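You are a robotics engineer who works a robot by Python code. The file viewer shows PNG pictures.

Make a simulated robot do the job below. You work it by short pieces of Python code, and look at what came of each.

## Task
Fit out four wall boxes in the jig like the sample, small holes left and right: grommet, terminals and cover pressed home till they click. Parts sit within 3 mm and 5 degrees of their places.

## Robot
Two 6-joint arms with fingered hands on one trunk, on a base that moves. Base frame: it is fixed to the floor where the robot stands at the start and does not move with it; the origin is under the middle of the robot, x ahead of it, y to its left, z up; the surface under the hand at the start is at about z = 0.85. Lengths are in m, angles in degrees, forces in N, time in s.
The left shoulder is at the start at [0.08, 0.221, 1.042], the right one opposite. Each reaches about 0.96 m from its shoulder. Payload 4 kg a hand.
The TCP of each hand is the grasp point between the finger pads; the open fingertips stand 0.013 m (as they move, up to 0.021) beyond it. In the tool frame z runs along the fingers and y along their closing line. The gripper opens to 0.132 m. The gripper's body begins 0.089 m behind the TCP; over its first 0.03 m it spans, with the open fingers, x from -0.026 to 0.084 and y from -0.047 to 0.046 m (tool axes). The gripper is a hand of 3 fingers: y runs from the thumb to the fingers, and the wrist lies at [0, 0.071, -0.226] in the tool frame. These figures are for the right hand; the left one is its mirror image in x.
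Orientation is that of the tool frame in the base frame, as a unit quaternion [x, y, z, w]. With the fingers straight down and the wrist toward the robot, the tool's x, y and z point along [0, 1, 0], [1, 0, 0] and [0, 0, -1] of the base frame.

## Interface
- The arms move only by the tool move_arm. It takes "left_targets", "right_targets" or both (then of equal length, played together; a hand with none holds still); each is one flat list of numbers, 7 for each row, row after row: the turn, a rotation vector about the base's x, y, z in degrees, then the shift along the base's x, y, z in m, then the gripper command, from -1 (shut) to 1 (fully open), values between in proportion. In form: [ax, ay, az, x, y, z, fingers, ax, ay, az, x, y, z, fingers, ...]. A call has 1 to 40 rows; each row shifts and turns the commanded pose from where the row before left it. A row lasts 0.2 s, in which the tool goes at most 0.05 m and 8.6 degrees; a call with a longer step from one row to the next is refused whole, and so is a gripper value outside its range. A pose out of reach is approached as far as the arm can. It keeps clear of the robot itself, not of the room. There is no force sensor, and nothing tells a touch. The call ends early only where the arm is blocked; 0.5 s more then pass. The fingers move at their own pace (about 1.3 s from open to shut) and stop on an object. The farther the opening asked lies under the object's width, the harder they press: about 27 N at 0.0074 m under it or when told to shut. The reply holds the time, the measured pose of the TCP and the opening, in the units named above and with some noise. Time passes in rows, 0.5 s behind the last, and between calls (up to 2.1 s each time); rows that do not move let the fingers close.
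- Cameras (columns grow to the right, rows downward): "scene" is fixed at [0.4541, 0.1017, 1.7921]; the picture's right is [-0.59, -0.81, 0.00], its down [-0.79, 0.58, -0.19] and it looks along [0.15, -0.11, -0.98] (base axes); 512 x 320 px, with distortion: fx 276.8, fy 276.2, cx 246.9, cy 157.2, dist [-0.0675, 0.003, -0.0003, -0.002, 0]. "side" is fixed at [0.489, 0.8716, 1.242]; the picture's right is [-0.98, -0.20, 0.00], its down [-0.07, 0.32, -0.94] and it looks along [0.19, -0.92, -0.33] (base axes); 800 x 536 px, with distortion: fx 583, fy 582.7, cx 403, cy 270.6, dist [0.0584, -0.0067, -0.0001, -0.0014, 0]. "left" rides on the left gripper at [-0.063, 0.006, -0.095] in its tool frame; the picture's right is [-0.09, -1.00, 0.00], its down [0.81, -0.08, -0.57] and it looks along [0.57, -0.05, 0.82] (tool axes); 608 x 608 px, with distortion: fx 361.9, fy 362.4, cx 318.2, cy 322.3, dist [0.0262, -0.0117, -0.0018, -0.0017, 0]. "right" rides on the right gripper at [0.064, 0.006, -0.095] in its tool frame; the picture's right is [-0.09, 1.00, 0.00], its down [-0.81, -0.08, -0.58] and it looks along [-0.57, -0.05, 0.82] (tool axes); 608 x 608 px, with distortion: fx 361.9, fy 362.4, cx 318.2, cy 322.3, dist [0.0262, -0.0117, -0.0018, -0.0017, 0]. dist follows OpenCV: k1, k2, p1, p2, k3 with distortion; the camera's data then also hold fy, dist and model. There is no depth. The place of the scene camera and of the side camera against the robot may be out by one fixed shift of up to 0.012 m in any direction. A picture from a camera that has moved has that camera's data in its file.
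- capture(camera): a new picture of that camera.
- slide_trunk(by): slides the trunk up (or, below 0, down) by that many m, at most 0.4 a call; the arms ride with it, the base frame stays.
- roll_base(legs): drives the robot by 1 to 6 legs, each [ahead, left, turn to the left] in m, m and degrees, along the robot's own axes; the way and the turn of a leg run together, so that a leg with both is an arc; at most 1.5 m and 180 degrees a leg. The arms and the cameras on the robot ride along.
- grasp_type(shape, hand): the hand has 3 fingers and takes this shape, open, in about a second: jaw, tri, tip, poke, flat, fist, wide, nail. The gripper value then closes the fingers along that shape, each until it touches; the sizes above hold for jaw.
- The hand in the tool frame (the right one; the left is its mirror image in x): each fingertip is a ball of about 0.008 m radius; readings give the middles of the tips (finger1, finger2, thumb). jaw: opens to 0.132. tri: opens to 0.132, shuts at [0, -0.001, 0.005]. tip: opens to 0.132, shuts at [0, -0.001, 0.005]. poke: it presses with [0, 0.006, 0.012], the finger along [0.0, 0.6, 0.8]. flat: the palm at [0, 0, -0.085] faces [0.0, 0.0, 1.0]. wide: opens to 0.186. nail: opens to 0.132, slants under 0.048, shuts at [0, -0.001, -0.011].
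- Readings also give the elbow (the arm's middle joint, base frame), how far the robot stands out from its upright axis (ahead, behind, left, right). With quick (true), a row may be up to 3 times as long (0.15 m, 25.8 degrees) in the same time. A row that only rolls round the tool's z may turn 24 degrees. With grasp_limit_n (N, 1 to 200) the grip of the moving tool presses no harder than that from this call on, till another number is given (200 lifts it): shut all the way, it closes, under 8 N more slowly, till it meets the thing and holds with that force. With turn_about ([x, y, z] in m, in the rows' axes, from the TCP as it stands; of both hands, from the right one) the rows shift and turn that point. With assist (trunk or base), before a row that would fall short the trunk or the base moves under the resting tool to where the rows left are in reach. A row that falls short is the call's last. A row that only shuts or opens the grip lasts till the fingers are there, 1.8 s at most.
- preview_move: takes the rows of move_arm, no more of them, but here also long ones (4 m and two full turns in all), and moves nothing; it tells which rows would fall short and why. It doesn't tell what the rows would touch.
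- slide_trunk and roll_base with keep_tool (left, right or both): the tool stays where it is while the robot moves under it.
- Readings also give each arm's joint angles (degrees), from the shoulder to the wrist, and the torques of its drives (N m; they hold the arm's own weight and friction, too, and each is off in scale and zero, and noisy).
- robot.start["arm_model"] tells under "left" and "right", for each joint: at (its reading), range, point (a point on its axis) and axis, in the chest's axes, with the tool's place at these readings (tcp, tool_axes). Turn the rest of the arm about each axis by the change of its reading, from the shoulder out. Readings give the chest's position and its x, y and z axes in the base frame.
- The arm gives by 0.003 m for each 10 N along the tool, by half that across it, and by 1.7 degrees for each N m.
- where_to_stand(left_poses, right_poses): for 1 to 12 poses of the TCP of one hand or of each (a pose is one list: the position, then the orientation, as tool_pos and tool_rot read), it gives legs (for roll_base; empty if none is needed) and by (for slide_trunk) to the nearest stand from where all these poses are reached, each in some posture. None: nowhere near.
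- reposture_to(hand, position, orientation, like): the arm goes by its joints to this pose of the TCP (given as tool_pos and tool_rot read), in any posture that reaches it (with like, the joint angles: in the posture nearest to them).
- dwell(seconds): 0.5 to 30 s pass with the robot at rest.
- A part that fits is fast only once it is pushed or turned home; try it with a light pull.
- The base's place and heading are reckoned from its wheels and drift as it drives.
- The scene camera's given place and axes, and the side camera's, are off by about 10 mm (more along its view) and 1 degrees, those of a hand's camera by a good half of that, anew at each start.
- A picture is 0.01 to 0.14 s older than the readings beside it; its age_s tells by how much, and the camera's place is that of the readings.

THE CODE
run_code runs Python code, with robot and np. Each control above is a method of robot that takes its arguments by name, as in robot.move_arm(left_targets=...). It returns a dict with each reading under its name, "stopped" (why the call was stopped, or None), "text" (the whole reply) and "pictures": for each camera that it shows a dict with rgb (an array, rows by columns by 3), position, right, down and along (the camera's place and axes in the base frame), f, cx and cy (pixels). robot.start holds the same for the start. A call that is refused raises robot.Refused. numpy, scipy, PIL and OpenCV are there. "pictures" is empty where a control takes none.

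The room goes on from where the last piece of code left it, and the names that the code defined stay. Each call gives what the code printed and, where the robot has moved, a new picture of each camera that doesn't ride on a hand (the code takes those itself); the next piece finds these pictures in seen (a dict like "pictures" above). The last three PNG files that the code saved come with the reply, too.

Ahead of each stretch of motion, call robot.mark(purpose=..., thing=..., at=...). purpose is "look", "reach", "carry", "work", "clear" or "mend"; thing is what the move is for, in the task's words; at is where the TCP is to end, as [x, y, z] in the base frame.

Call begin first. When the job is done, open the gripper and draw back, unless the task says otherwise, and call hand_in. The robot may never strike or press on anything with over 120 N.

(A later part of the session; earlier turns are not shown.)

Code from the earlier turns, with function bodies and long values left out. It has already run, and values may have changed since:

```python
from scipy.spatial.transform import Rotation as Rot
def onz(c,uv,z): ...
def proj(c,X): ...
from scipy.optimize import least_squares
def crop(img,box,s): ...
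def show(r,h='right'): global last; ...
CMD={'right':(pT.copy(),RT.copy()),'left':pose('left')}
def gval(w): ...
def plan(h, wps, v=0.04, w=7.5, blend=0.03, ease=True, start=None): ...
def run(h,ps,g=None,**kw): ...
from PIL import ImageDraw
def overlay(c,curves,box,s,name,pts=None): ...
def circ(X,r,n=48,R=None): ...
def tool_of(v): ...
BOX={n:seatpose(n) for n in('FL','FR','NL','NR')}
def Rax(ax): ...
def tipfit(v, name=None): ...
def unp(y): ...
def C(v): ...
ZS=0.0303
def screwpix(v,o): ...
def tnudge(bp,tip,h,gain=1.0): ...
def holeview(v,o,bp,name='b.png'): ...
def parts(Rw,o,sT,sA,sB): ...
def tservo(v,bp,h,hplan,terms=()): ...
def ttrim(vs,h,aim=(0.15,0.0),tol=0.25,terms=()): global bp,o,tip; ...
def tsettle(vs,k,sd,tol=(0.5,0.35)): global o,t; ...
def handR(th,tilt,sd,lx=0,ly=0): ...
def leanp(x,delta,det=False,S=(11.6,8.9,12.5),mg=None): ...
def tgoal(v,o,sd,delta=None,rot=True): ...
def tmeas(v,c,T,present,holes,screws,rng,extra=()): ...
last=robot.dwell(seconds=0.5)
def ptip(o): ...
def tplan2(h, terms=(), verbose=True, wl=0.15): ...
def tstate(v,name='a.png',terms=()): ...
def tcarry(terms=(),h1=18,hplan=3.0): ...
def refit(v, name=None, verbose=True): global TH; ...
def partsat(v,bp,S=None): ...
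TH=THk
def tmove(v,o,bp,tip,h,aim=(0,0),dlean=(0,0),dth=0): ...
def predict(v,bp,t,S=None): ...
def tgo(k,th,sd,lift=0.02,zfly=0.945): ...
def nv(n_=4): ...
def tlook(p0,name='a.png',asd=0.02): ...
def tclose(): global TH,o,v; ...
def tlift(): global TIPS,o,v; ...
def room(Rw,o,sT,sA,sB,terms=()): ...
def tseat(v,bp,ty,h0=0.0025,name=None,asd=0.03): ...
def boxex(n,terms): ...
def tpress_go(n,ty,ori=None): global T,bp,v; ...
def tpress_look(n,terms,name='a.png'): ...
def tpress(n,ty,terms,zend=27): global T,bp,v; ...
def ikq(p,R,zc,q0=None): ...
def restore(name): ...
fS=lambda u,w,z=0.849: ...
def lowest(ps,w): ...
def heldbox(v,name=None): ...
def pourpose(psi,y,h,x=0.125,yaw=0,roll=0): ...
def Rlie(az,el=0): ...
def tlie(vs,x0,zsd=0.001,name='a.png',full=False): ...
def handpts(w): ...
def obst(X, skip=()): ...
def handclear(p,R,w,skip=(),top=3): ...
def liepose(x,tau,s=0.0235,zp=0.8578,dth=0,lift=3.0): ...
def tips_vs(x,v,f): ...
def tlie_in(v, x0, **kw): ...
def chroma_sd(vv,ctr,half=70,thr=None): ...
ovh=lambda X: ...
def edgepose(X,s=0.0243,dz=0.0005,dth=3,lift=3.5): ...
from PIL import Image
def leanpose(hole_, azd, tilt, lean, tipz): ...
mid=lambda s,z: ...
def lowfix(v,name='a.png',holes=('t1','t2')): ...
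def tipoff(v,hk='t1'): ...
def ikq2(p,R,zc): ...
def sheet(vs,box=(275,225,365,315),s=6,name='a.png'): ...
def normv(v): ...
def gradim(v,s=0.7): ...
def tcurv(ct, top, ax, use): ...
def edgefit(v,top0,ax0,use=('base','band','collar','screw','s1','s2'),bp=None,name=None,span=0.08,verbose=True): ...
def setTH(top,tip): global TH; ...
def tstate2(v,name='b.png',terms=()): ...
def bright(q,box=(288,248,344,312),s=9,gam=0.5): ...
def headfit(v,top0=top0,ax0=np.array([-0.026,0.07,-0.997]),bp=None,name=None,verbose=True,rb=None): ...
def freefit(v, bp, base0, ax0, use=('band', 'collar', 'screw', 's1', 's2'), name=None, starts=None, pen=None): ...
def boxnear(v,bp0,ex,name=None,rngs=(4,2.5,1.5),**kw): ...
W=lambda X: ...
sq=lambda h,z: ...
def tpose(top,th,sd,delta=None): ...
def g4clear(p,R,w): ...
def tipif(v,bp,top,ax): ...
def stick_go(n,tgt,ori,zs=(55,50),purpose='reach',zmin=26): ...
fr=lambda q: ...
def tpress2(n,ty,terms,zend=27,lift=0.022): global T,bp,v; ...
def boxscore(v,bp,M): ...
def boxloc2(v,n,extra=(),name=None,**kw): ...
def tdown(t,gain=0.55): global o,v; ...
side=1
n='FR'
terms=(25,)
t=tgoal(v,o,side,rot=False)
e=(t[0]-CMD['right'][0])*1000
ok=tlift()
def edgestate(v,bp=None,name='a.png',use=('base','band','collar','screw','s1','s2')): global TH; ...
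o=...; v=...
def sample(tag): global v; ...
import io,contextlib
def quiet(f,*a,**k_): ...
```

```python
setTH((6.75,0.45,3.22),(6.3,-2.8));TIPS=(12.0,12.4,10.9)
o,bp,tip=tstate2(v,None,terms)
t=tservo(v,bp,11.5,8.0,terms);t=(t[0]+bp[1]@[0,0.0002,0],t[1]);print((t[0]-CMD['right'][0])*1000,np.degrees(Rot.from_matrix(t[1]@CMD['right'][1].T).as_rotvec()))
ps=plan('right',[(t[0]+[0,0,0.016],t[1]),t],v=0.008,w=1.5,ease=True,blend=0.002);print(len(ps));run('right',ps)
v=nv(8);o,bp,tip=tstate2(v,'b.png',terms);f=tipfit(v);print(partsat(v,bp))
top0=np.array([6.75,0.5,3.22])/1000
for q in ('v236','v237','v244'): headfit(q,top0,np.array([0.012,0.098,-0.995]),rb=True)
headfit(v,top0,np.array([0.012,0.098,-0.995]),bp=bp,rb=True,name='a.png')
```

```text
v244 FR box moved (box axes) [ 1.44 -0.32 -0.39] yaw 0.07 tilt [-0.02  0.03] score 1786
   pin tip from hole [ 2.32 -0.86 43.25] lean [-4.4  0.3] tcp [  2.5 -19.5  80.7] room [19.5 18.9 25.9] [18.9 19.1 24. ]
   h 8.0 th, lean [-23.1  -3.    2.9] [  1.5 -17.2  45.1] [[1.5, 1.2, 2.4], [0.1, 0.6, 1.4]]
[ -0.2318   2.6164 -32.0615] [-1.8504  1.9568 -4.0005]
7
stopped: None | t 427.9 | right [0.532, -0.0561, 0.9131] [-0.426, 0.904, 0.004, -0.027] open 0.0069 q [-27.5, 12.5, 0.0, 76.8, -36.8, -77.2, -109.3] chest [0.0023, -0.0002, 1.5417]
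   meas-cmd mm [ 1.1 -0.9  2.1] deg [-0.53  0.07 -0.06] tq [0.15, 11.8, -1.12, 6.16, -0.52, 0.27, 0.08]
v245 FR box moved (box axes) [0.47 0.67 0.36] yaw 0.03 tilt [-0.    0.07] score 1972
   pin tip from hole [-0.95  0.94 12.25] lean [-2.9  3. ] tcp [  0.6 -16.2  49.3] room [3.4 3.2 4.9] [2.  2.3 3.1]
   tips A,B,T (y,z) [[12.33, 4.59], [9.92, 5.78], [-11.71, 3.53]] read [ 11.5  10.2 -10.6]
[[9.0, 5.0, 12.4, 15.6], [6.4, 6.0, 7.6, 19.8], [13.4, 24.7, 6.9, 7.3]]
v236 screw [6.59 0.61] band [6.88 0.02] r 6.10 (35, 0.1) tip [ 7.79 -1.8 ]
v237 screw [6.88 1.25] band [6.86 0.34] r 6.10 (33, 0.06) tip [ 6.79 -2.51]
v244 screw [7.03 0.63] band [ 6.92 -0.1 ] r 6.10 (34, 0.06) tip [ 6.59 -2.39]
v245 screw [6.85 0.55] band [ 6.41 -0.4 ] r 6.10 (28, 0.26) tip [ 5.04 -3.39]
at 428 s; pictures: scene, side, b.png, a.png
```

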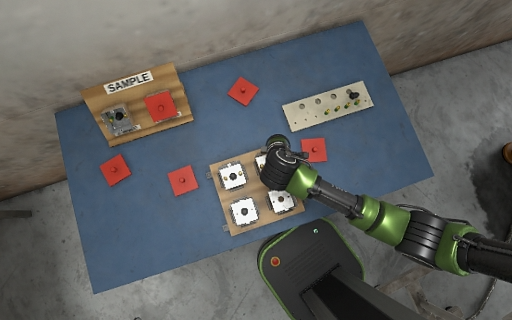

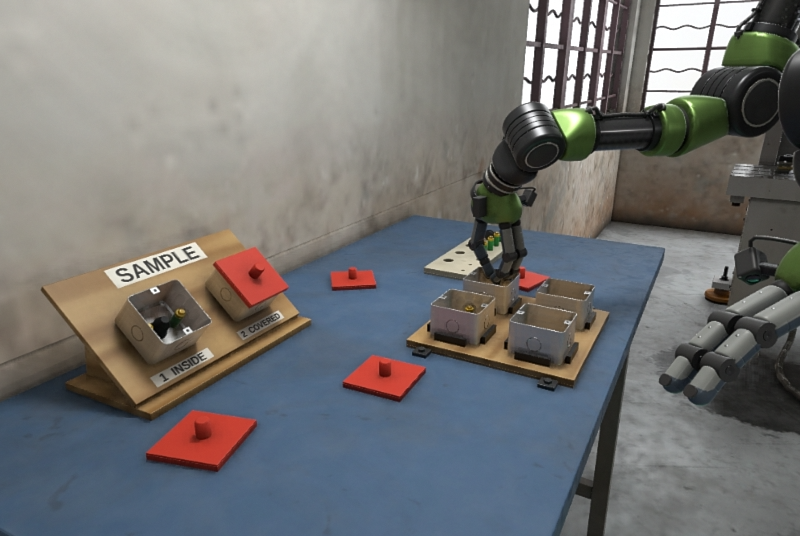

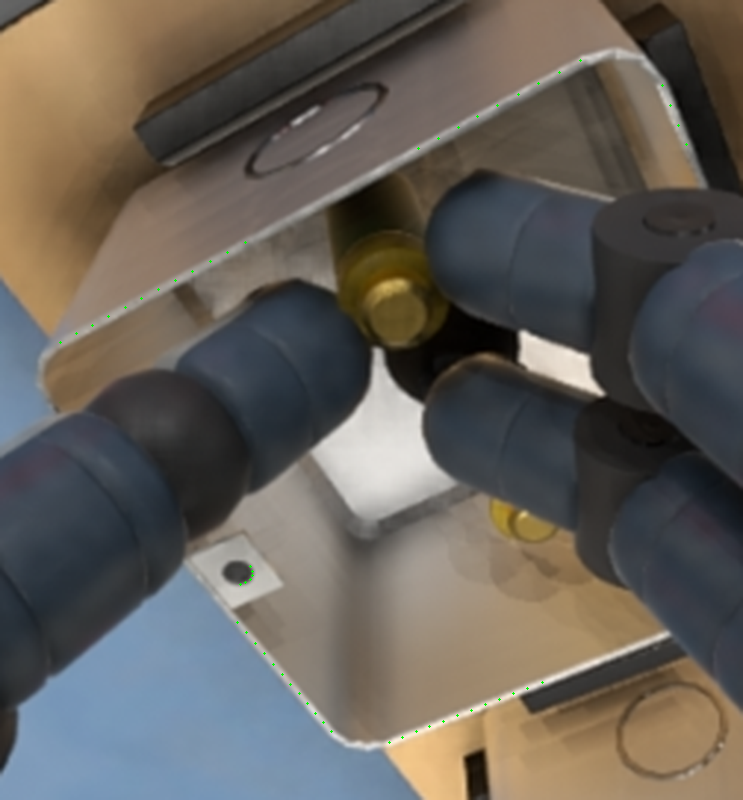

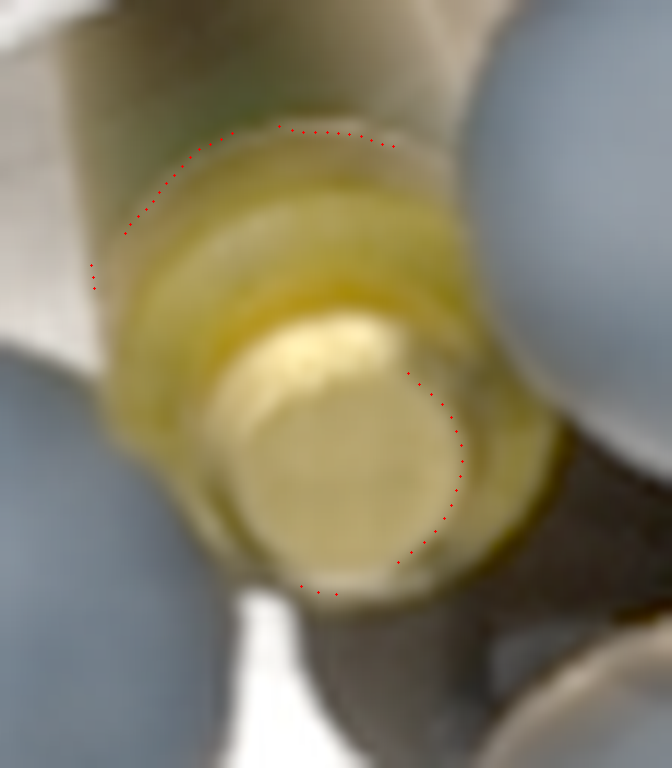

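```python
edgefit(v,top0,np.array([0.03,0.12,-0.992]),use=('band','collar','screw','s1','s2'),bp=bp,span=0.05)
mm=np.array([[3.0,1.6,1.5,0.5],[3.2,1.8,2.0,0.7],[3.2,1.8,2.0,0.7]])
for dth in (0,2,4):
  for dl in ((0,-1.5),(0.7,-1.5),(1.4,-1.5),(0.7,-2.3)):
    t=tmove(v,o,bp,tip,8.0,(0,0.1),dl,dth);print(dth,dl,(np.array(predict(v,bp,t,(14.5,13.8,14.0)))-mm)[:,:3].round(1).tolist())
```

```text
v245 top [6.85 0.63 3.22] axis [-0.005  0.128 -0.992] tip [ 7.03 -3.58 35.95] score 159.9 {'band': 21, 'collar': 22, 'screw': 36, 's1': 11, 's2': 1}
0 (0, -1.5) [[0.8, -0.4, 11.7], [0.7, 3.1, 5.2], [7.4, 22.9, 2.0]]
0 (0.7, -1.5) [[0.1, -0.4, 11.5], [1.4, 3.1, 5.4], [8.1, 23.0, 2.6]]
0 (1.4, -1.5) [[-0.5, -0.5, 11.4], [2.0, 3.1, 5.6], [8.7, 23.1, 3.2]]
0 (0.7, -2.3) [[0.1, -1.0, 12.0], [1.4, 2.7, 6.0], [8.3, 23.8, 2.8]]
2 (0, -1.5) [[0.7, 0.4, 10.9], [0.6, 2.6, 6.0], [6.6, 23.5, 1.2]]
2 (0.7, -1.5) [[0.0, 0.4, 10.8], [1.3, 2.6, 6.2], [7.3, 23.6, 1.8]]
2 (1.4, -1.5) [[-0.7, 0.3, 10.6], [1.9, 2.6, 6.4], [7.9, 23.7, 2.4]]
2 (0.7, -2.3) [[0.0, -0.2, 11.3], [1.3, 2.2, 6.8], [7.5, 24.4, 2.0]]
4 (0, -1.5) [[0.6, 1.2, 10.2], [0.5, 2.1, 6.8], [5.8, 24.1, 0.4]]
4 (0.7, -1.5) [[-0.1, 1.2, 10.0], [1.2, 2.1, 6.9], [6.5, 24.2, 1.0]]
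4 (1.4, -1.5) [[-0.8, 1.1, 9.9], [1.8, 2.1, 7.1], [7.1, 24.3, 1.6]]
4 (0.7, -2.3) [[-0.1, 0.6, 10.6], [1.2, 1.6, 7.5], [6.7, 24.4, 1.2]]
at 428 s; pictures: none, as the robot has not moved
```

```python
t=tmove(v,o,bp,tip,8.0,(0,0.15),(0.3,-1.9),3);ps=plan('right',[t],v=0.002,w=1.3,ease=False);print(len(ps));run('right',ps)
v=nv(8);o,bp,tip=tstate2(v,'b.png',terms);f=tipfit(v);print((np.array(partsat(v,bp,(14.5,13.8,14.0)))-mm)[:,:3].round(1).tolist())
edgefit(v,top0,np.array([0.03,0.12,-0.992]),use=('band','collar','screw','s1','s2'),bp=bp,span=0.05);headfit(v,top0,np.array([0.012,0.098,-0.995]),bp=bp,rb=True)
Image.fromarray(np.hstack([bright(q,(288,240,344,310)) for q in ('v236','v244',v)])).save('a.png')
```

```text
3
stopped: None | t 429.0 | right [0.5325, -0.0585, 0.9084] [-0.452, 0.892, 0.021, -0.017] open 0.0069 q [-26.1, 11.1, 0.0, 78.0, -34.1, -73.6, -112.4] chest [0.0022, -0.0002, 1.5417]
   meas-cmd mm [ 1.3 -1.3  1.5] deg [ 0.01 -0.03  0.16] tq [0.19, 10.83, -1.36, 6.47, -0.36, 0.12, -0.13]
v246 FR box moved (box axes) [ 1.59 -0.79 -0.14] yaw -0.19 tilt [-0.01  0.04] score 2047
   pin tip from hole [-0.24 -0.17  6.87] lean [-2.5  0.8] tcp [  1.2 -18.5  44.2] room [0.7 0.7 1.6] [-1.2  0.2  0.2]
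   tips A,B,T (y,z) [[12.26, 4.37], [9.92, 5.73], [-11.76, 3.42]] read [ 11.5  10.2 -10.6]
[[-0.3, 0.0, 11.1], [0.2, 1.6, 7.0], [5.8, 24.3, 0.3]]
v246 top [6.58 0.38 3.22] axis [ 0.032  0.179 -0.983] tip [ 5.52 -5.53 35.67] score 119.2 {'band': 9, 'collar': 22, 'screw': 36, 's1': 3, 's2': 0}
v246 screw [6.75 0.27] band [ 6.57 -0.7 ] r 6.10 (15, 0.09) tip [ 6.   -3.73]
at 429 s; pictures: scene, side, b.png, a.png
```

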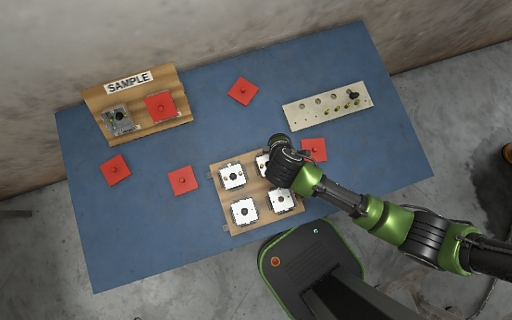

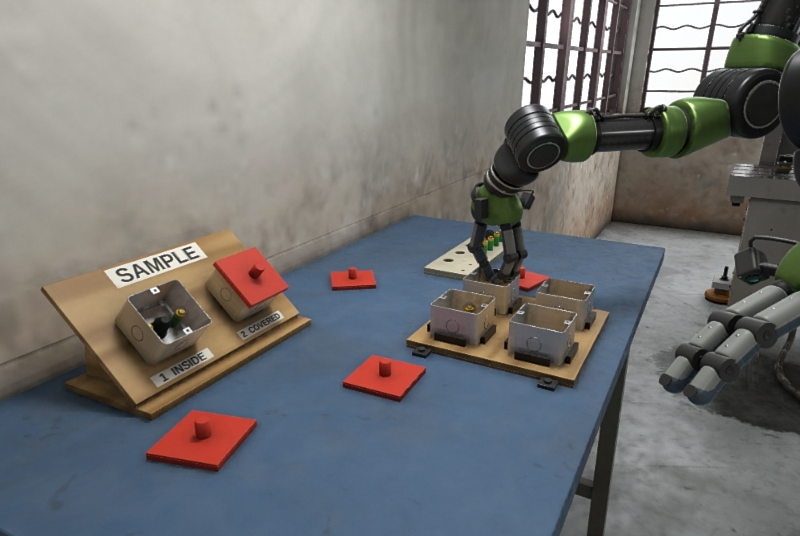

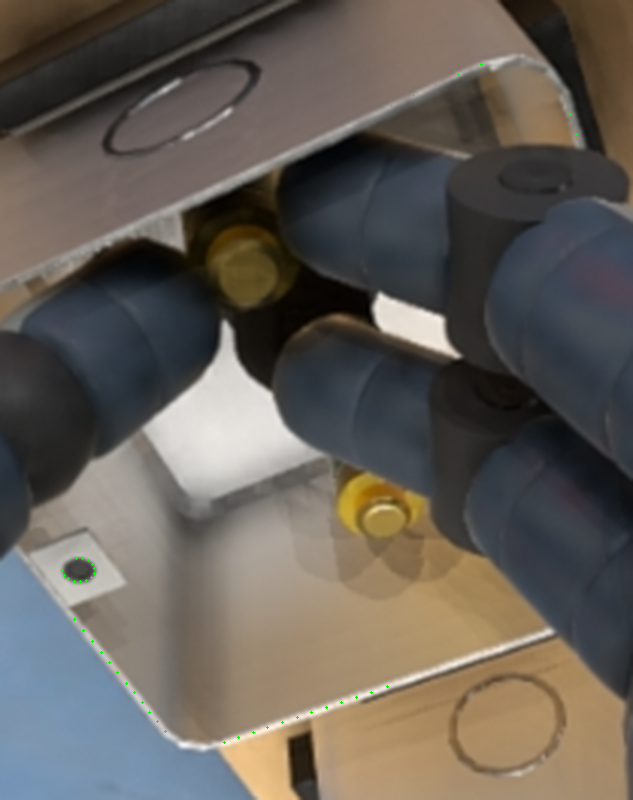

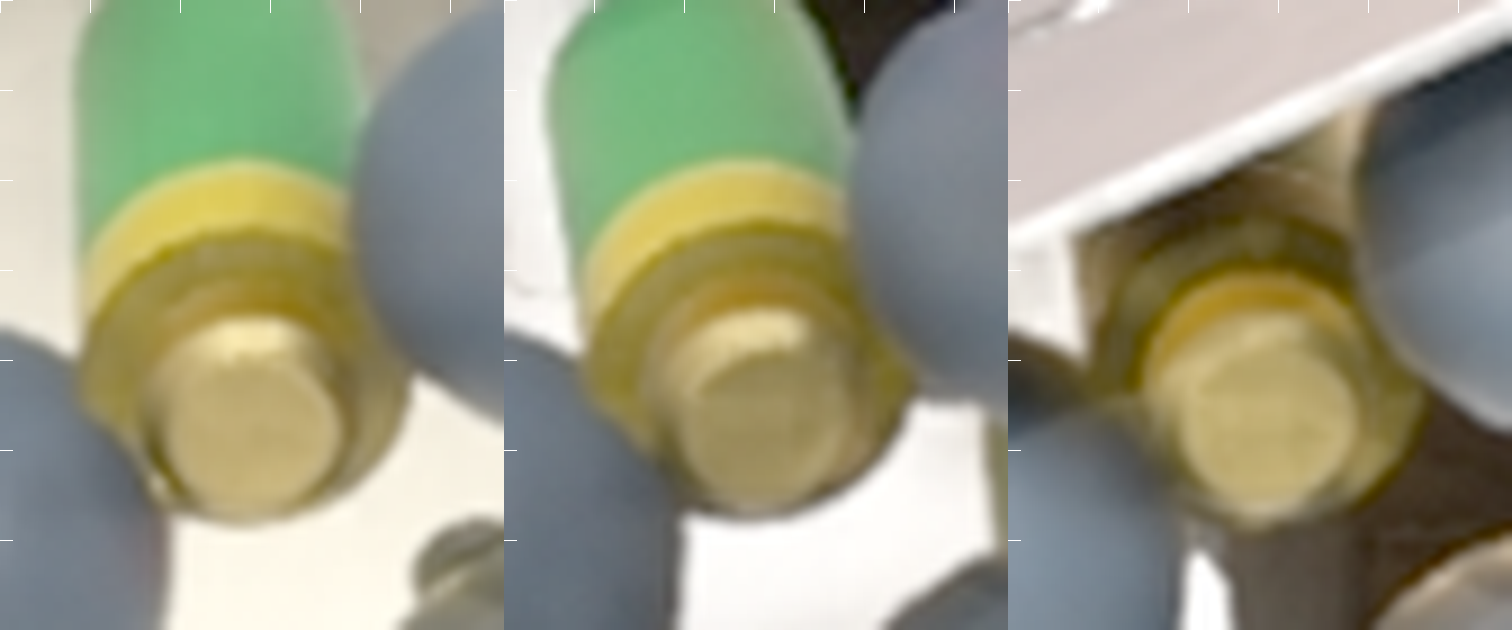

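```python
run('right',[CMD['right']],gval(0.0096),grasp_limit_n=2.5)
v=nv(12);o,bp,tip=tstate2(v,None,terms);f=tipfit(v)
edgefit(v,top0,np.array([0.012,0.1,-0.992]),use=('band','collar','screw','s1','s2'),bp=bp,span=0.05);headfit(v,top0,np.array([0.012,0.098,-0.995]),bp=bp,rb=True)
Image.fromarray(np.hstack([bright(q,(288,240,344,310)) for q in ('v236','v246',v)])).save('a.png')
```

```text
stopped: None | t 429.9 | right [0.5324, -0.0588, 0.9081] [-0.451, 0.892, 0.021, -0.017] open 0.0088 q [-26.1, 11.1, 0.0, 78.0, -34.1, -73.6, -112.4] chest [0.0023, -0.0002, 1.5417]
   meas-cmd mm [ 1.2 -1.6  1.2] deg [ 0.01 -0.02  0.06] tq [0.08, 10.81, -1.4, 6.53, -0.21, 0.07, -0.07]
v247 FR box moved (box axes) [ 1.36 -1.25 -0.14] yaw -1.04 tilt [-0.04  0.06] score 2145
   pin tip from hole [0.38 0.   6.66] lean [-2.5  0.8] tcp [  1.8 -18.3  44. ] room [0.9 0.9 1.6] [-1.9  0.5  0.4]
   tips A,B,T (y,z) [[12.86, 4.52], [10.84, 5.79], [-12.98, 3.61]] read [ 13.4  11.1 -12.8]
v247 top [6.52 0.17 3.22] axis [ 0.044  0.136 -0.99 ] tip [ 5.06 -4.32 35.88] score 171.5 {'band': 14, 'collar': 30, 'screw': 48, 's1': 5, 's2': 1}
v247 screw [6.87 0.61] band [ 7.5  -0.73] r 6.10 (11, 0.23) tip [ 9.45 -4.89]
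at 430 s; pictures: scene, side, a.png
```

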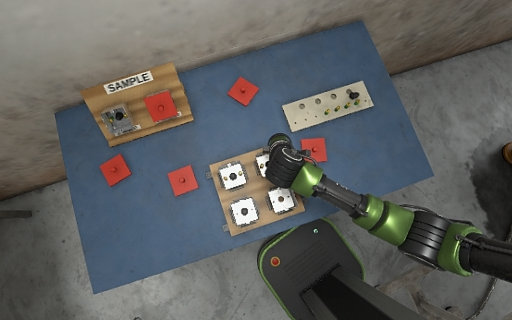

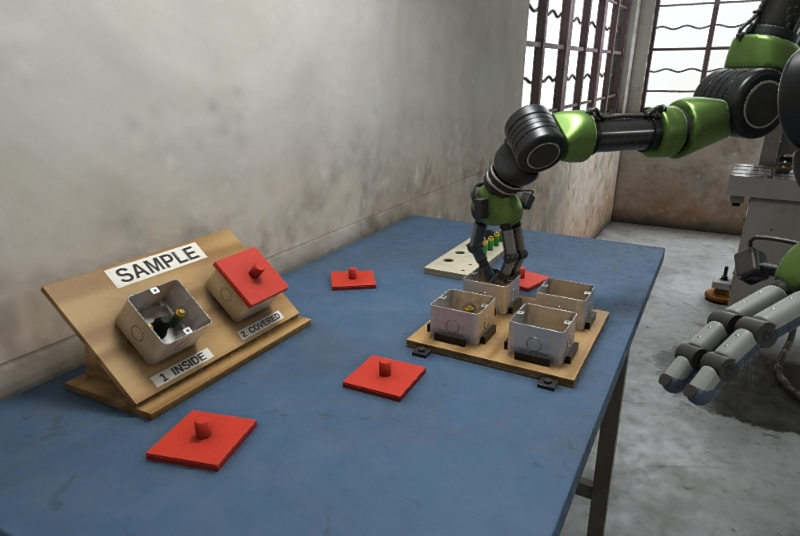

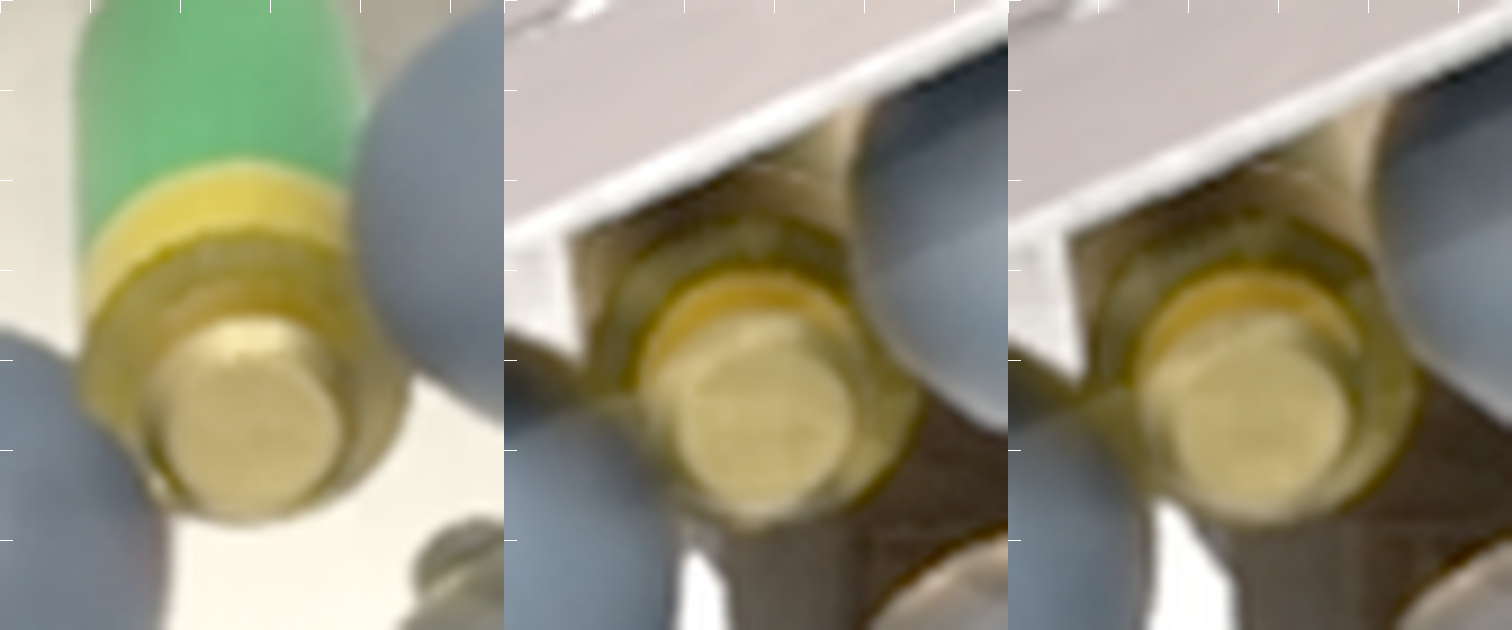

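```python
setTH((6.65,0.25,3.22),(5.85,-3.5));o,bp,tip=tstate2(v,None,terms)
t=tmove(v,o,bp,tip,7.4,(0.1,0.05),(1.5,0));print((t[0]-CMD['right'][0])*1000,(np.array(predict(v,bp,t,(13.0,12.9,10.9)))-mm)[:,:3].round(1).tolist())
run('right',[t])
v=nv(12);o,bp,tip=tstate2(v,None,terms);f=tipfit(v)
edgefit(v,top0,np.array([0.012,0.1,-0.992]),use=('band','collar','screw','s1','s2'),bp=bp,span=0.05)
Image.fromarray(np.hstack([bright(q,(288,240,344,310)) for q in ('v246','v247',v)])).save('a.png')
```

```text
v247 FR box moved (box axes) [ 1.36 -1.25 -0.14] yaw -1.04 tilt [-0.04  0.06] score 2145
   pin tip from hole [1.2  0.2  6.67] lean [-3.5  0.5] tcp [  1.8 -18.3  44. ] room [0.9 0.9 1.6] [-1.9  0.5  0.4]
[-0.1896 -0.0964  0.7006] [[0.1, 0.6, 10.6], [2.0, 1.1, 8.1], [8.5, 23.1, 2.7]]
stopped: None | t 430.7 | right [0.5323, -0.0589, 0.9085] [-0.45, 0.892, 0.029, -0.028] open 0.0094 q [-25.6, 11.8, 0.0, 77.3, -32.9, -74.3, -113.6] chest [0.0022, -0.0002, 1.5416]
   meas-cmd mm [ 1.3 -1.6  0.9] deg [-0.19  0.09 -0.03] tq [0.4, 12.22, -1.01, 6.32, -0.35, 0.12, -0.05]
v248 FR box moved (box axes) [-0.06 -0.73  0.08] yaw -1.13 tilt [-0.03  0.05] score 2115
   pin tip from hole [ 0.19 -0.07  7.18] lean [-1.8  0.6] tcp [  1.8 -18.5  44.4] room [0.4 0.9 2.5] [-2.4  1.3  1.2]
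   tips A,B,T (y,z) [[14.18, 4.46], [11.23, 5.79], [-12.74, 3.55]] read [ 13.6  11.1 -12.8]
v248 top [ 8.1  -1.08  3.22] axis [ 0.11   0.031 -0.993] tip [ 4.48 -2.09 36.01] score 174.8 {'band': 16, 'collar': 31, 'screw': 48, 's1': 5, 's2': 2}
at 431 s; pictures: scene, side, a.png
```

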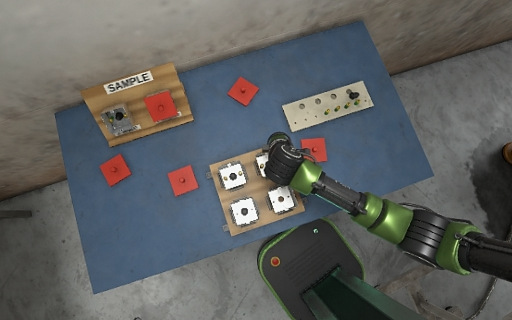

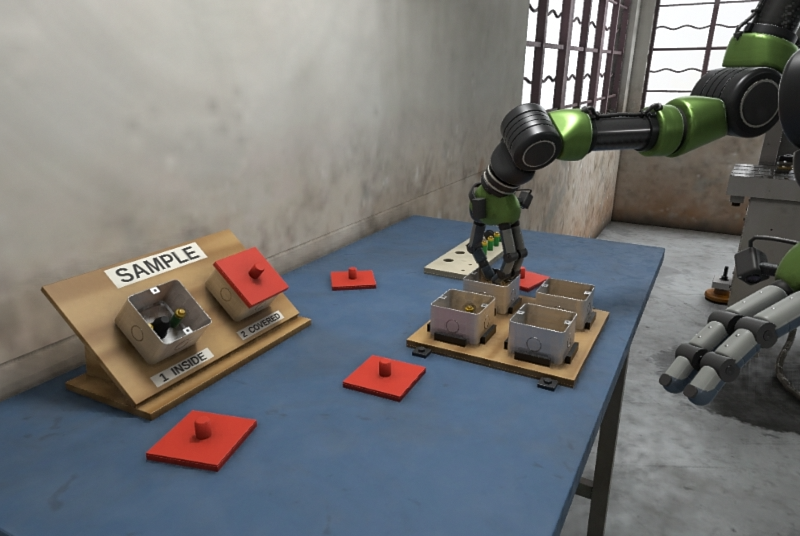

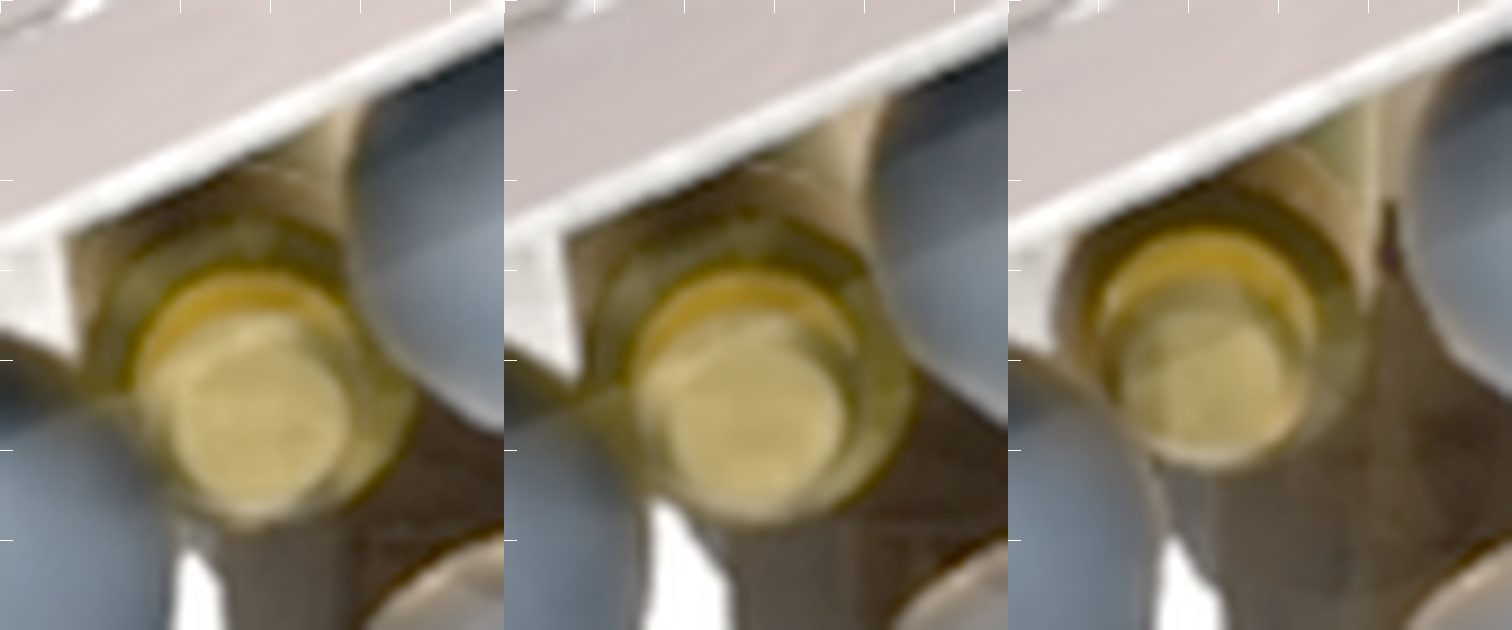

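```python
c=C(v);uvS=np.array([310.3,282.4])
for z in (33,34.5,36,37.2):
    S0=bp[1].T@(onz(c,uvS,bp[0][2]+z/1000).ravel()-bp[0])*1000;print(z,S0.round(2))
for z in (33.3,35,37):
    S0=bp[1].T@(onz(c,uvS,bp[0][2]+z/1000).ravel()-bp[0])*1000;a_=(S0-[0,-25,0]);a_/=np.linalg.norm(a_);b0=S0-30.3*a_;zt=(b0+27*a_)[2]
    B_,A_=freefit(v,bp,b0,a_,name='a.png' if z==35 else None,pen=lambda b,a:((b+27*a)[2]-zt)**2*20)
```

```text
33 [  1.85 -21.24  32.98]
34.5 [  1.59 -21.97  34.48]
36 [  1.34 -22.69  35.98]
37.2 [  1.14 -23.26  37.18]
v248 top [  1.38 -21.98  30.05] axis [ 0.159 -0.019  0.987] lean 9.2 base [ -2.92 -21.46   3.4 ] tip [ -4.02 -21.33  -3.41] score 160.8
v248 top [  0.87 -23.2   31.76] axis [0.205 0.11  0.973] lean 13.4 base [ -4.66 -26.16   5.5 ] tip [ -6.07 -26.92  -1.21] score 154.8
v248 top [  0.63 -24.09  33.73] axis [0.205 0.104 0.973] lean 13.3 base [ -4.92 -26.9    7.45] tip [ -6.33 -27.62   0.74] score 150.6
at 431 s; pictures: a.png
```

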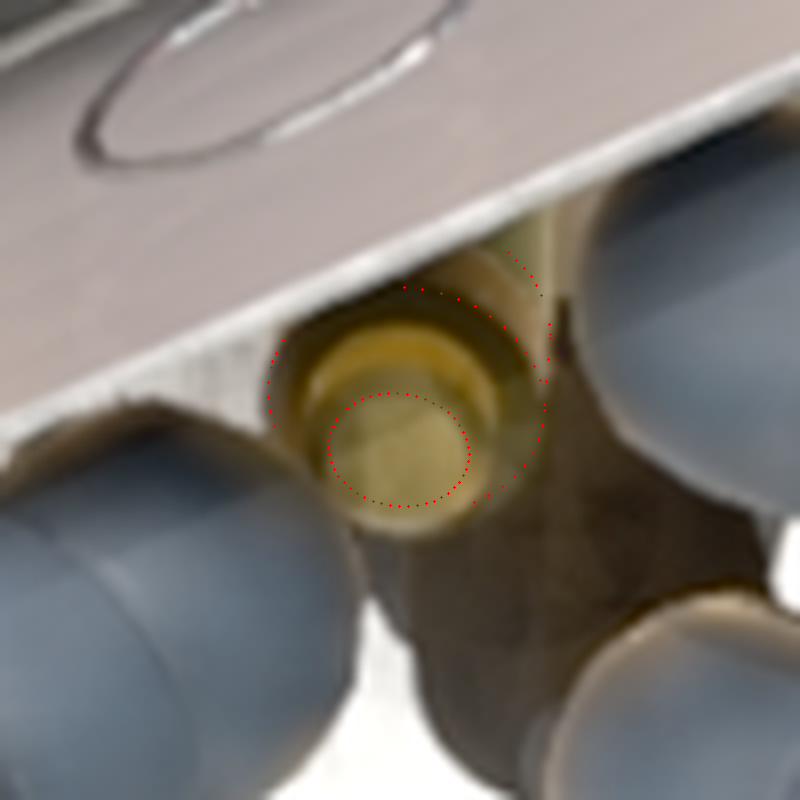

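```python
r=robot.dwell(seconds=0.6);show(r,'right');v=nv(12);bp=boxloc2(v,n,boxex(n,[25,-25]))
c=C(v);cg=dict(c);cg['rgb']=255*(np.clip(c['rgb']/160,0,1))**0.55
hp=bp[0]+bp[1]@[0,-0.025,0]
overlay(cg,[(proj(c,circ(hp+[0,0,0.003+ZS],0.00305,24)),'red'),(proj(c,circ(hp+[0,0,0.003+0.0269],0.0061,40)),'cyan')],np.array([260,230,370,340]),9,'a.png')
```

```text
stopped: None | t 431.5 | right [0.5325, -0.0589, 0.9086] [-0.45, 0.892, 0.029, -0.029] open 0.0098 q [-25.5, 11.9, 0.0, 77.3, -32.8, -74.4, -113.6] chest [0.0022, -0.0001, 1.5417]
v249 FR box moved (box axes) [-0.12 -0.79  0.16] yaw -1.08 tilt [-0.01  0.08] score 2144
at 432 s; pictures: scene, side, a.png
```

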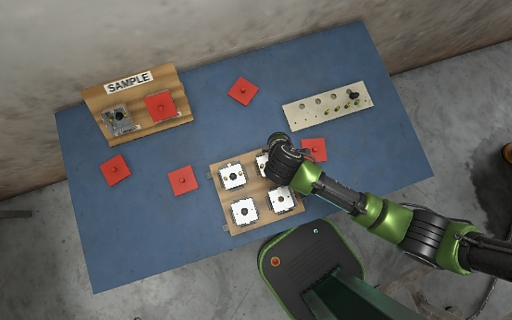

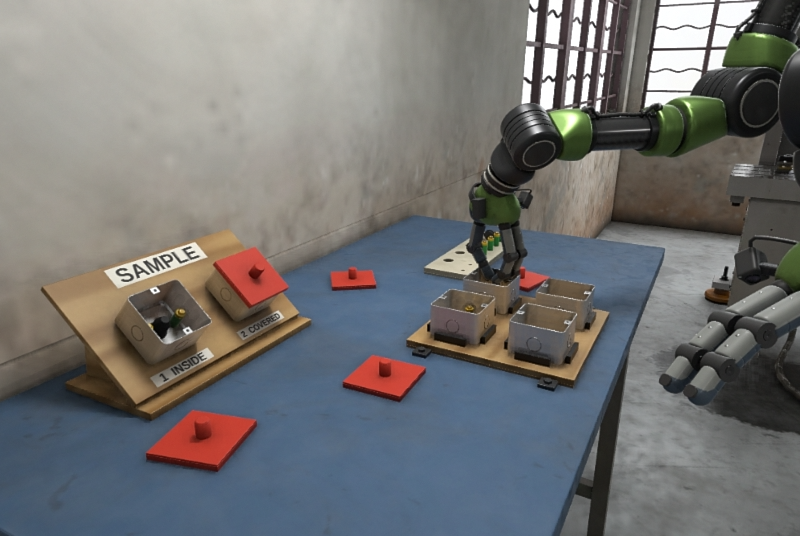

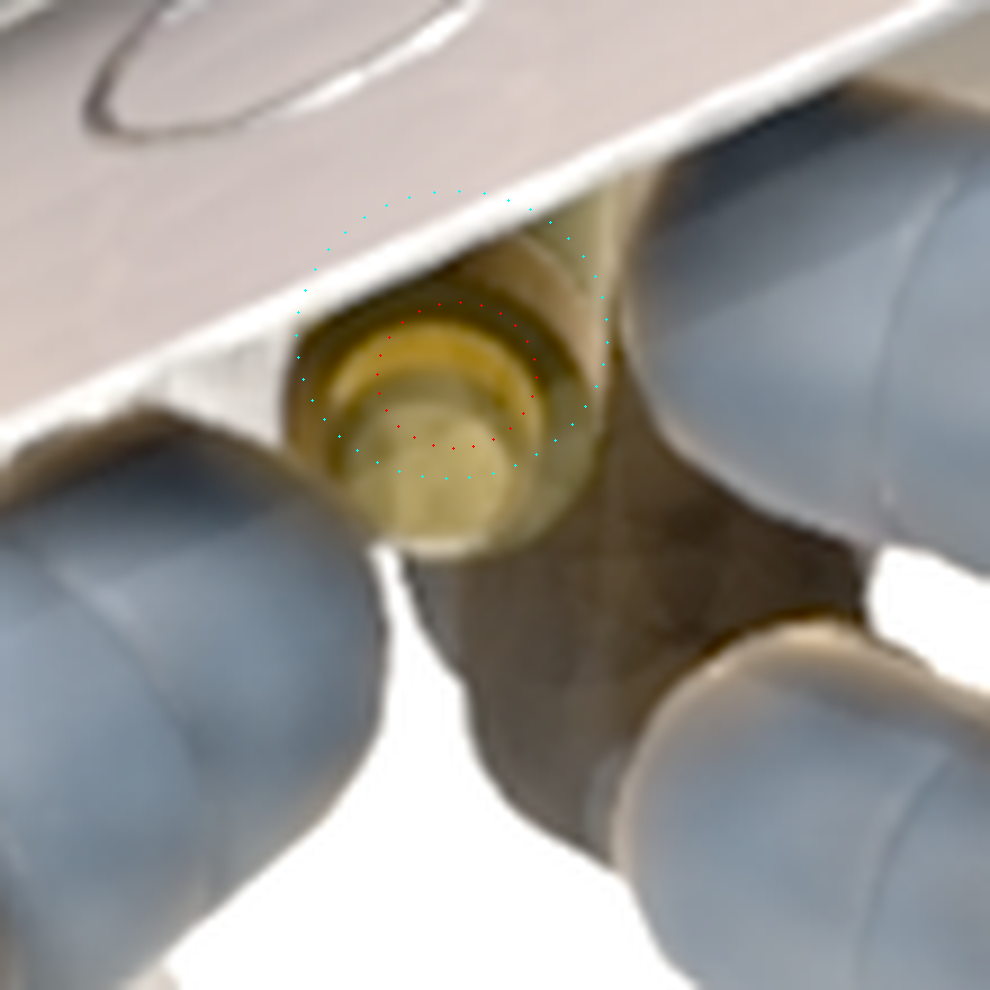

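```python
def tcurv(ct,top,ax,use):
    R=Rax(ax);p=top-ax*0.027;cc=R.T@(ct['position']-p);a0=np.arctan2(cc[1],cc[0]);out={}
    ring=lambda r,z,an:p+np.c_[r*np.cos(an),r*np.sin(an),0*an+z]@R.T
    an=a0+np.radians(np.linspace(-80,80,33));full=a0+np.radians(np.arange(0,360,7.5))
    out['base']=(ring(.0061,-.0002,an),None);out['band']=(ring(.0061,.0215,an),None);out['collar']=(ring(.0061,.0269,full),None);out['screw']=(ring(.00305,ZS,full),None);out['boss']=(ring(.00385,.0269,an),None)
    da=np.arccos(.0061/np.hypot(*cc[:2]));zs=np.linspace(0.001,0.0265,30 if 'boss' in use else 16)
    for nm,sg in (('s1',1),('s2',-1)): out[nm]=(ring(.0061,zs,0*zs+a0+sg*da),None)
    return {k_:out[k_] for k_ in use}
c=C(v);uvS=np.array([260+428/9,230+478/9]);tp,tR=tool_of(v);f=tipfit(v)
TBc=bp[1].T@(tp+tR@np.array([0,f[2,0],3.9])/1000-bp[0])*1000;print('thumb',TBc)
for z in (33.5,35.3,37.2):
    S0=bp[1].T@(onz(c,uvS,bp[0][2]+z/1000).ravel()-bp[0])*1000
    for tipg in ((0,-25),(-2,-26)):
        a_=(S0-[*tipg,z-37.1]);a_/=np.linalg.norm(a_);b0=S0-30.3*a_;zt=(b0+27*a_)[2]
        B_,A_=freefit(v,bp,b0,a_,use=('band','collar','boss','screw','s1','s2'),name=('a.png' if z==37.2 else 'b.png') if tipg[0] else None,pen=lambda b,a:((b+27*a)[2]-zt)**2*20)
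        d=TBc-B_;s_=d@A_;r_=np.linalg.norm(d-s_*A_);print('     thumb gap %.1f'%(min(np.hypot(r_-6.1,s_-26.9),np.hypot(r_-3.5,s_-30.1))-8.7))
```

```text
tips A,B,T (y,z) [[13.18, 4.85], [11.23, 5.79], [-13.38, 3.4]] read [ 12.6  11.1 -12.6]
thumb [ 14.1146 -22.688   39.5122]
v249 top [  1.61 -22.64  30.26] axis [0.253 0.102 0.962] lean 15.8 base [ -5.21 -25.4    4.29] tip [ -6.95 -26.11  -2.35] score 225.3
     thumb gap 2.3
v249 top [  1.51 -22.62  30.3 ] axis [0.285 0.089 0.955] lean 17.4 base [ -6.17 -25.03   4.53] tip [ -8.14 -25.64  -2.06] score 201.7
     thumb gap 2.4
v249 top [  1.4  -23.33  32.05] axis [0.241 0.07  0.968] lean 14.5 base [ -5.09 -25.22   5.91] tip [ -6.75 -25.7   -0.77] score 233.5
     thumb gap 1.4
v249 top [  1.31 -23.4   32.08] axis [0.272 0.089 0.958] lean 16.6 base [ -6.03 -25.79   6.21] tip [ -7.9  -26.4   -0.41] score 207.0
     thumb gap 1.5
v249 top [  1.15 -24.3   33.93] axis [0.223 0.117 0.968] lean 14.6 base [ -4.88 -27.48   7.81] tip [ -6.42 -28.29   1.13] score 207.5
     thumb gap 0.9
v249 top [  1.15 -24.31  33.96] axis [0.223 0.118 0.968] lean 14.6 base [ -4.88 -27.5    7.83] tip [ -6.42 -28.31   1.16] score 207.6
     thumb gap 0.9
at 432 s; pictures: b.png, a.png
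```

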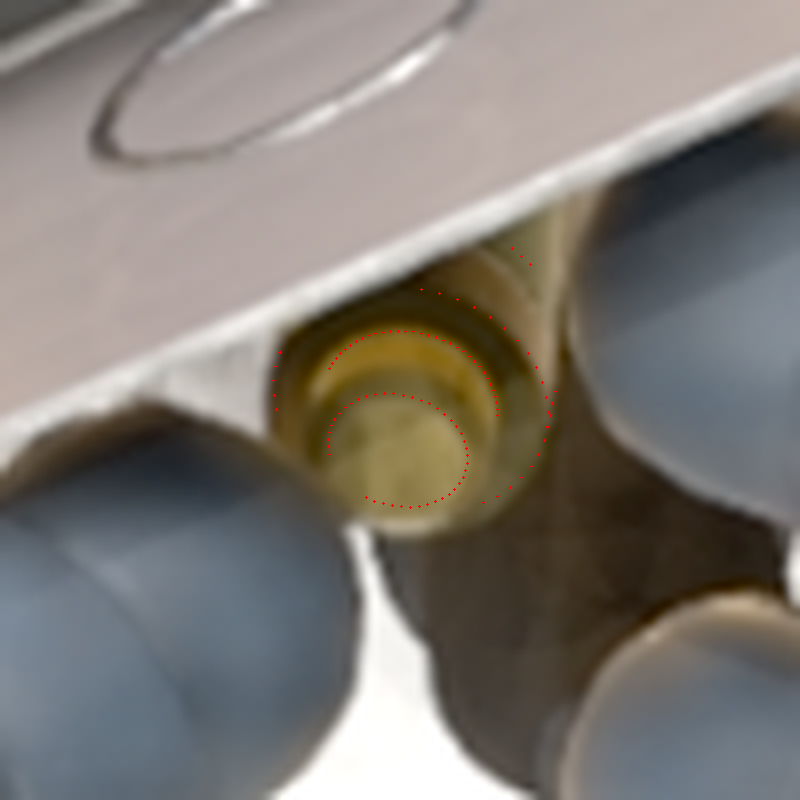

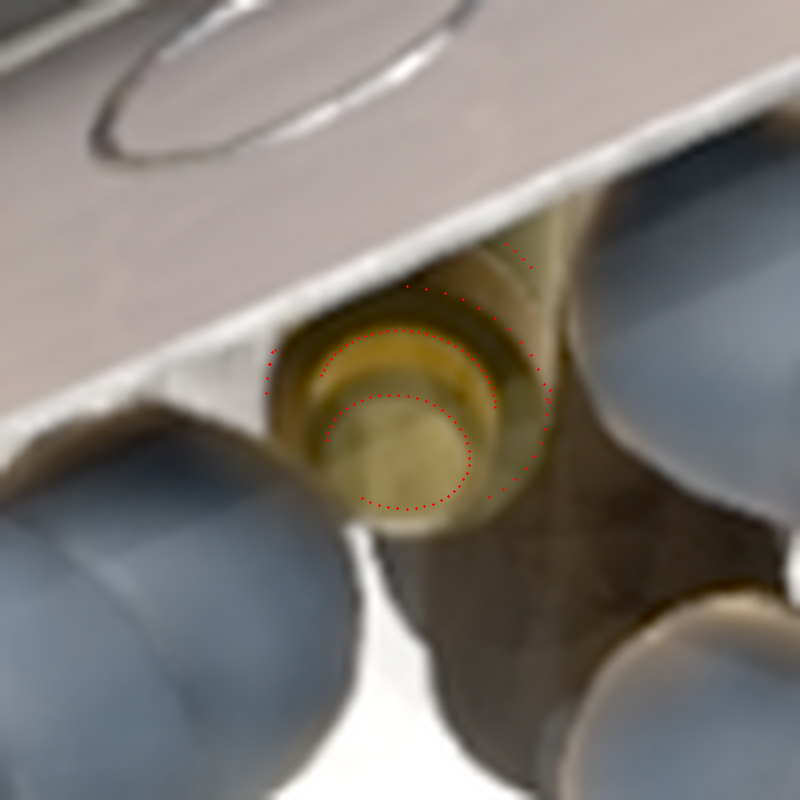

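```python
v=nv(24);c=C(v)
def tdraw(v,bp,B,A,box,s=14,name=None,gain=130):
    c=C(v);cg=dict(c);cg['rgb']=255*(np.clip(c['rgb']/gain,0,1))**0.55;A=np.array(A,float);A/=np.linalg.norm(A);a=bp[1]@A;top=bp[0]+bp[1]@np.array(B)/1000+a*0.027
    return overlay(cg,[(proj(c,X),'red') for k_,(X,_) in tcurv(c,top,a,('band','collar','boss','screw','s1','s2')).items()],np.array(box),s,name)
box=(284,244,340,300)
cg=255*(np.clip(c['rgb']/130,0,1))**0.55;im=crop(cg,box,18);d=ImageDraw.Draw(im)
for g_ in range(0,1008,90): d.line([(g_,0),(g_,14)],fill='red');d.line([(0,g_),(14,g_)],fill='red')
im.save('a.png')
```

```text
at 432 s; pictures: a.png
```

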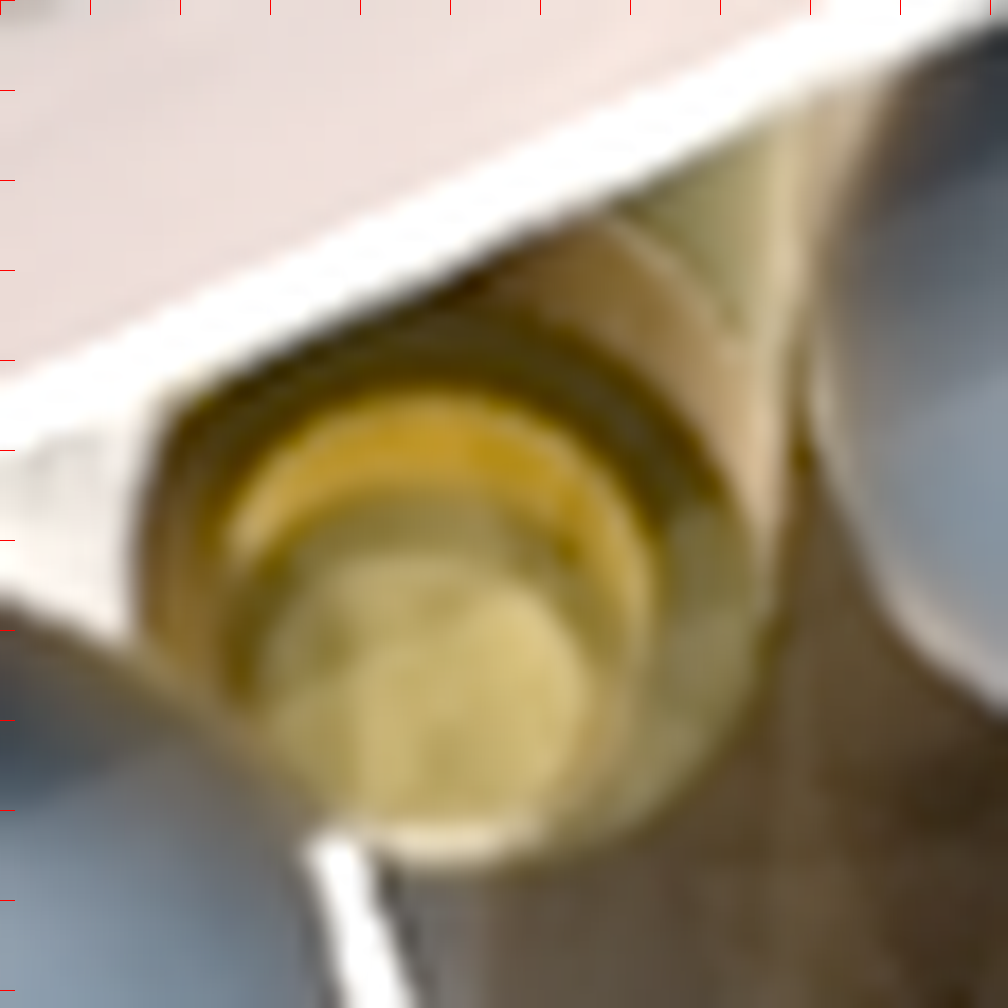

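```python
def ptfit(v,bp,PT,org,s,z_tops,x0):
    c=C(v);U={k_:np.array(org)+(np.array(p_)+.5)/s-.5 for k_,p_ in PT.items()};an=np.radians(np.arange(0,360,1.5))
    def curves(x):
        A=np.array([x[3],x[4],1.]);A/=np.linalg.norm(A);a=bp[1]@A;top=bp[0]+bp[1]@x[:3]/1000;R=Rax(a);p=top-a*0.027;cc=R.T@(c['position']-p);a0=np.arctan2(cc[1],cc[0]);da=np.arccos(.0061/np.hypot(*cc[:2]))
        ring=lambda r,z,an_:proj(c,p+np.c_[r*np.cos(an_),r*np.sin(an_),0*an_+z]@R.T);zs=np.linspace(0,0.027,200)
        return dict(collar=ring(.0061,.0269,an),band=ring(.0061,.0215,a0+an/2-np.pi/2),boss=ring(x[5]/1000,.0269,an),screw=ring(x[6]/1000,ZS,an),side=np.r_[ring(.0061,zs,0*zs+a0+da),ring(.0061,zs,0*zs+a0-da)]),A
    out=[]
    for zt in z_tops:
        def f(x):
            Cv,_=curves(x);r=[]
            for k_,u in U.items():
                L=Cv[k_];D=np.linalg.norm(u[:,None]-L[None],axis=2);i=np.clip(D.argmin(1),1,len(L)-2);tn=L[i+1]-L[i-1];tn/=np.linalg.norm(tn,axis=1,keepdims=True);e=u-L[i];r+=list(e[:,0]*tn[:,1]-e[:,1]*tn[:,0])
            return np.r_[r,(x[2]-zt)*10,(x[5]-3.9)*2,(x[6]-3.05)*2]
        rr=least_squares(f,np.r_[x0[:2],zt,x0[2:],3.9,3.05],loss='soft_l1',f_scale=0.4,x_scale=[1,1,1,.05,.05,.3,.3]);x=rr.x;A=curves(x)[1]
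        print('top',x[:3].round(2),'lean',np.degrees(A[:2]).round(1),'tip',(x[:3]-33.9*A).round(2),'r',x[5:].round(2),'rms %.3f'%np.sqrt(np.mean(rr.fun**2)));out.append((x[:3]-27*A,A))
    return out
PT=dict(side=[(808,130),(800,250),(790,380),(782,500)],band=[(610,218),(660,250),(710,300),(745,350)],collar=[(520,305),(600,350),(680,425),(735,500),(765,600),(745,720),(680,800),(600,850),(500,875),(165,420),(138,500),(133,600)],boss=[(225,540),(280,450),(360,400),(440,390),(530,410),(610,480),(655,580)],screw=[(260,660),(330,570),(420,553),(520,575),(585,680),(560,770),(440,825)])
SOL=ptfit(v,bp,PT,(284,244),18,(30,32,33.8,35.5),np.array([1.3,-23.5,0.1,0.05]))
for B_,A_ in SOL:
    d=TBc-B_;s_=d@A_;r_=np.linalg.norm(d-s_*A_);print('     thumb gap %.1f'%(min(np.hypot(r_-6.1,s_-26.9),np.hypot(r_-3.5,s_-30.1))-8.7))
tdraw(v,bp,*SOL[2],(284,244,340,300),16,'a.png')
```

```text
top [  2.03 -22.02  30.01] lean [ 9.4 -0.2] tip [ -3.54 -21.89  -3.43] r [4.41 3.09] rms 0.644
top [  1.76 -22.91  32.01] lean [ 8.8 -0.8] tip [ -3.46 -22.43  -1.49] r [4.36 3.05] rms 0.486
top [  1.51 -23.71  33.8 ] lean [ 8.3 -1.2] tip [ -3.4  -22.99   0.27] r [4.31 3.01] rms 0.369
top [  1.27 -24.48  35.5 ] lean [ 7.9 -1.3] tip [ -3.42 -23.69   1.94] r [4.25 2.97] rms 0.309
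     thumb gap 2.1
     thumb gap 1.1
     thumb gap 0.6
     thumb gap -0.2
at 432 s; pictures: a.png
```

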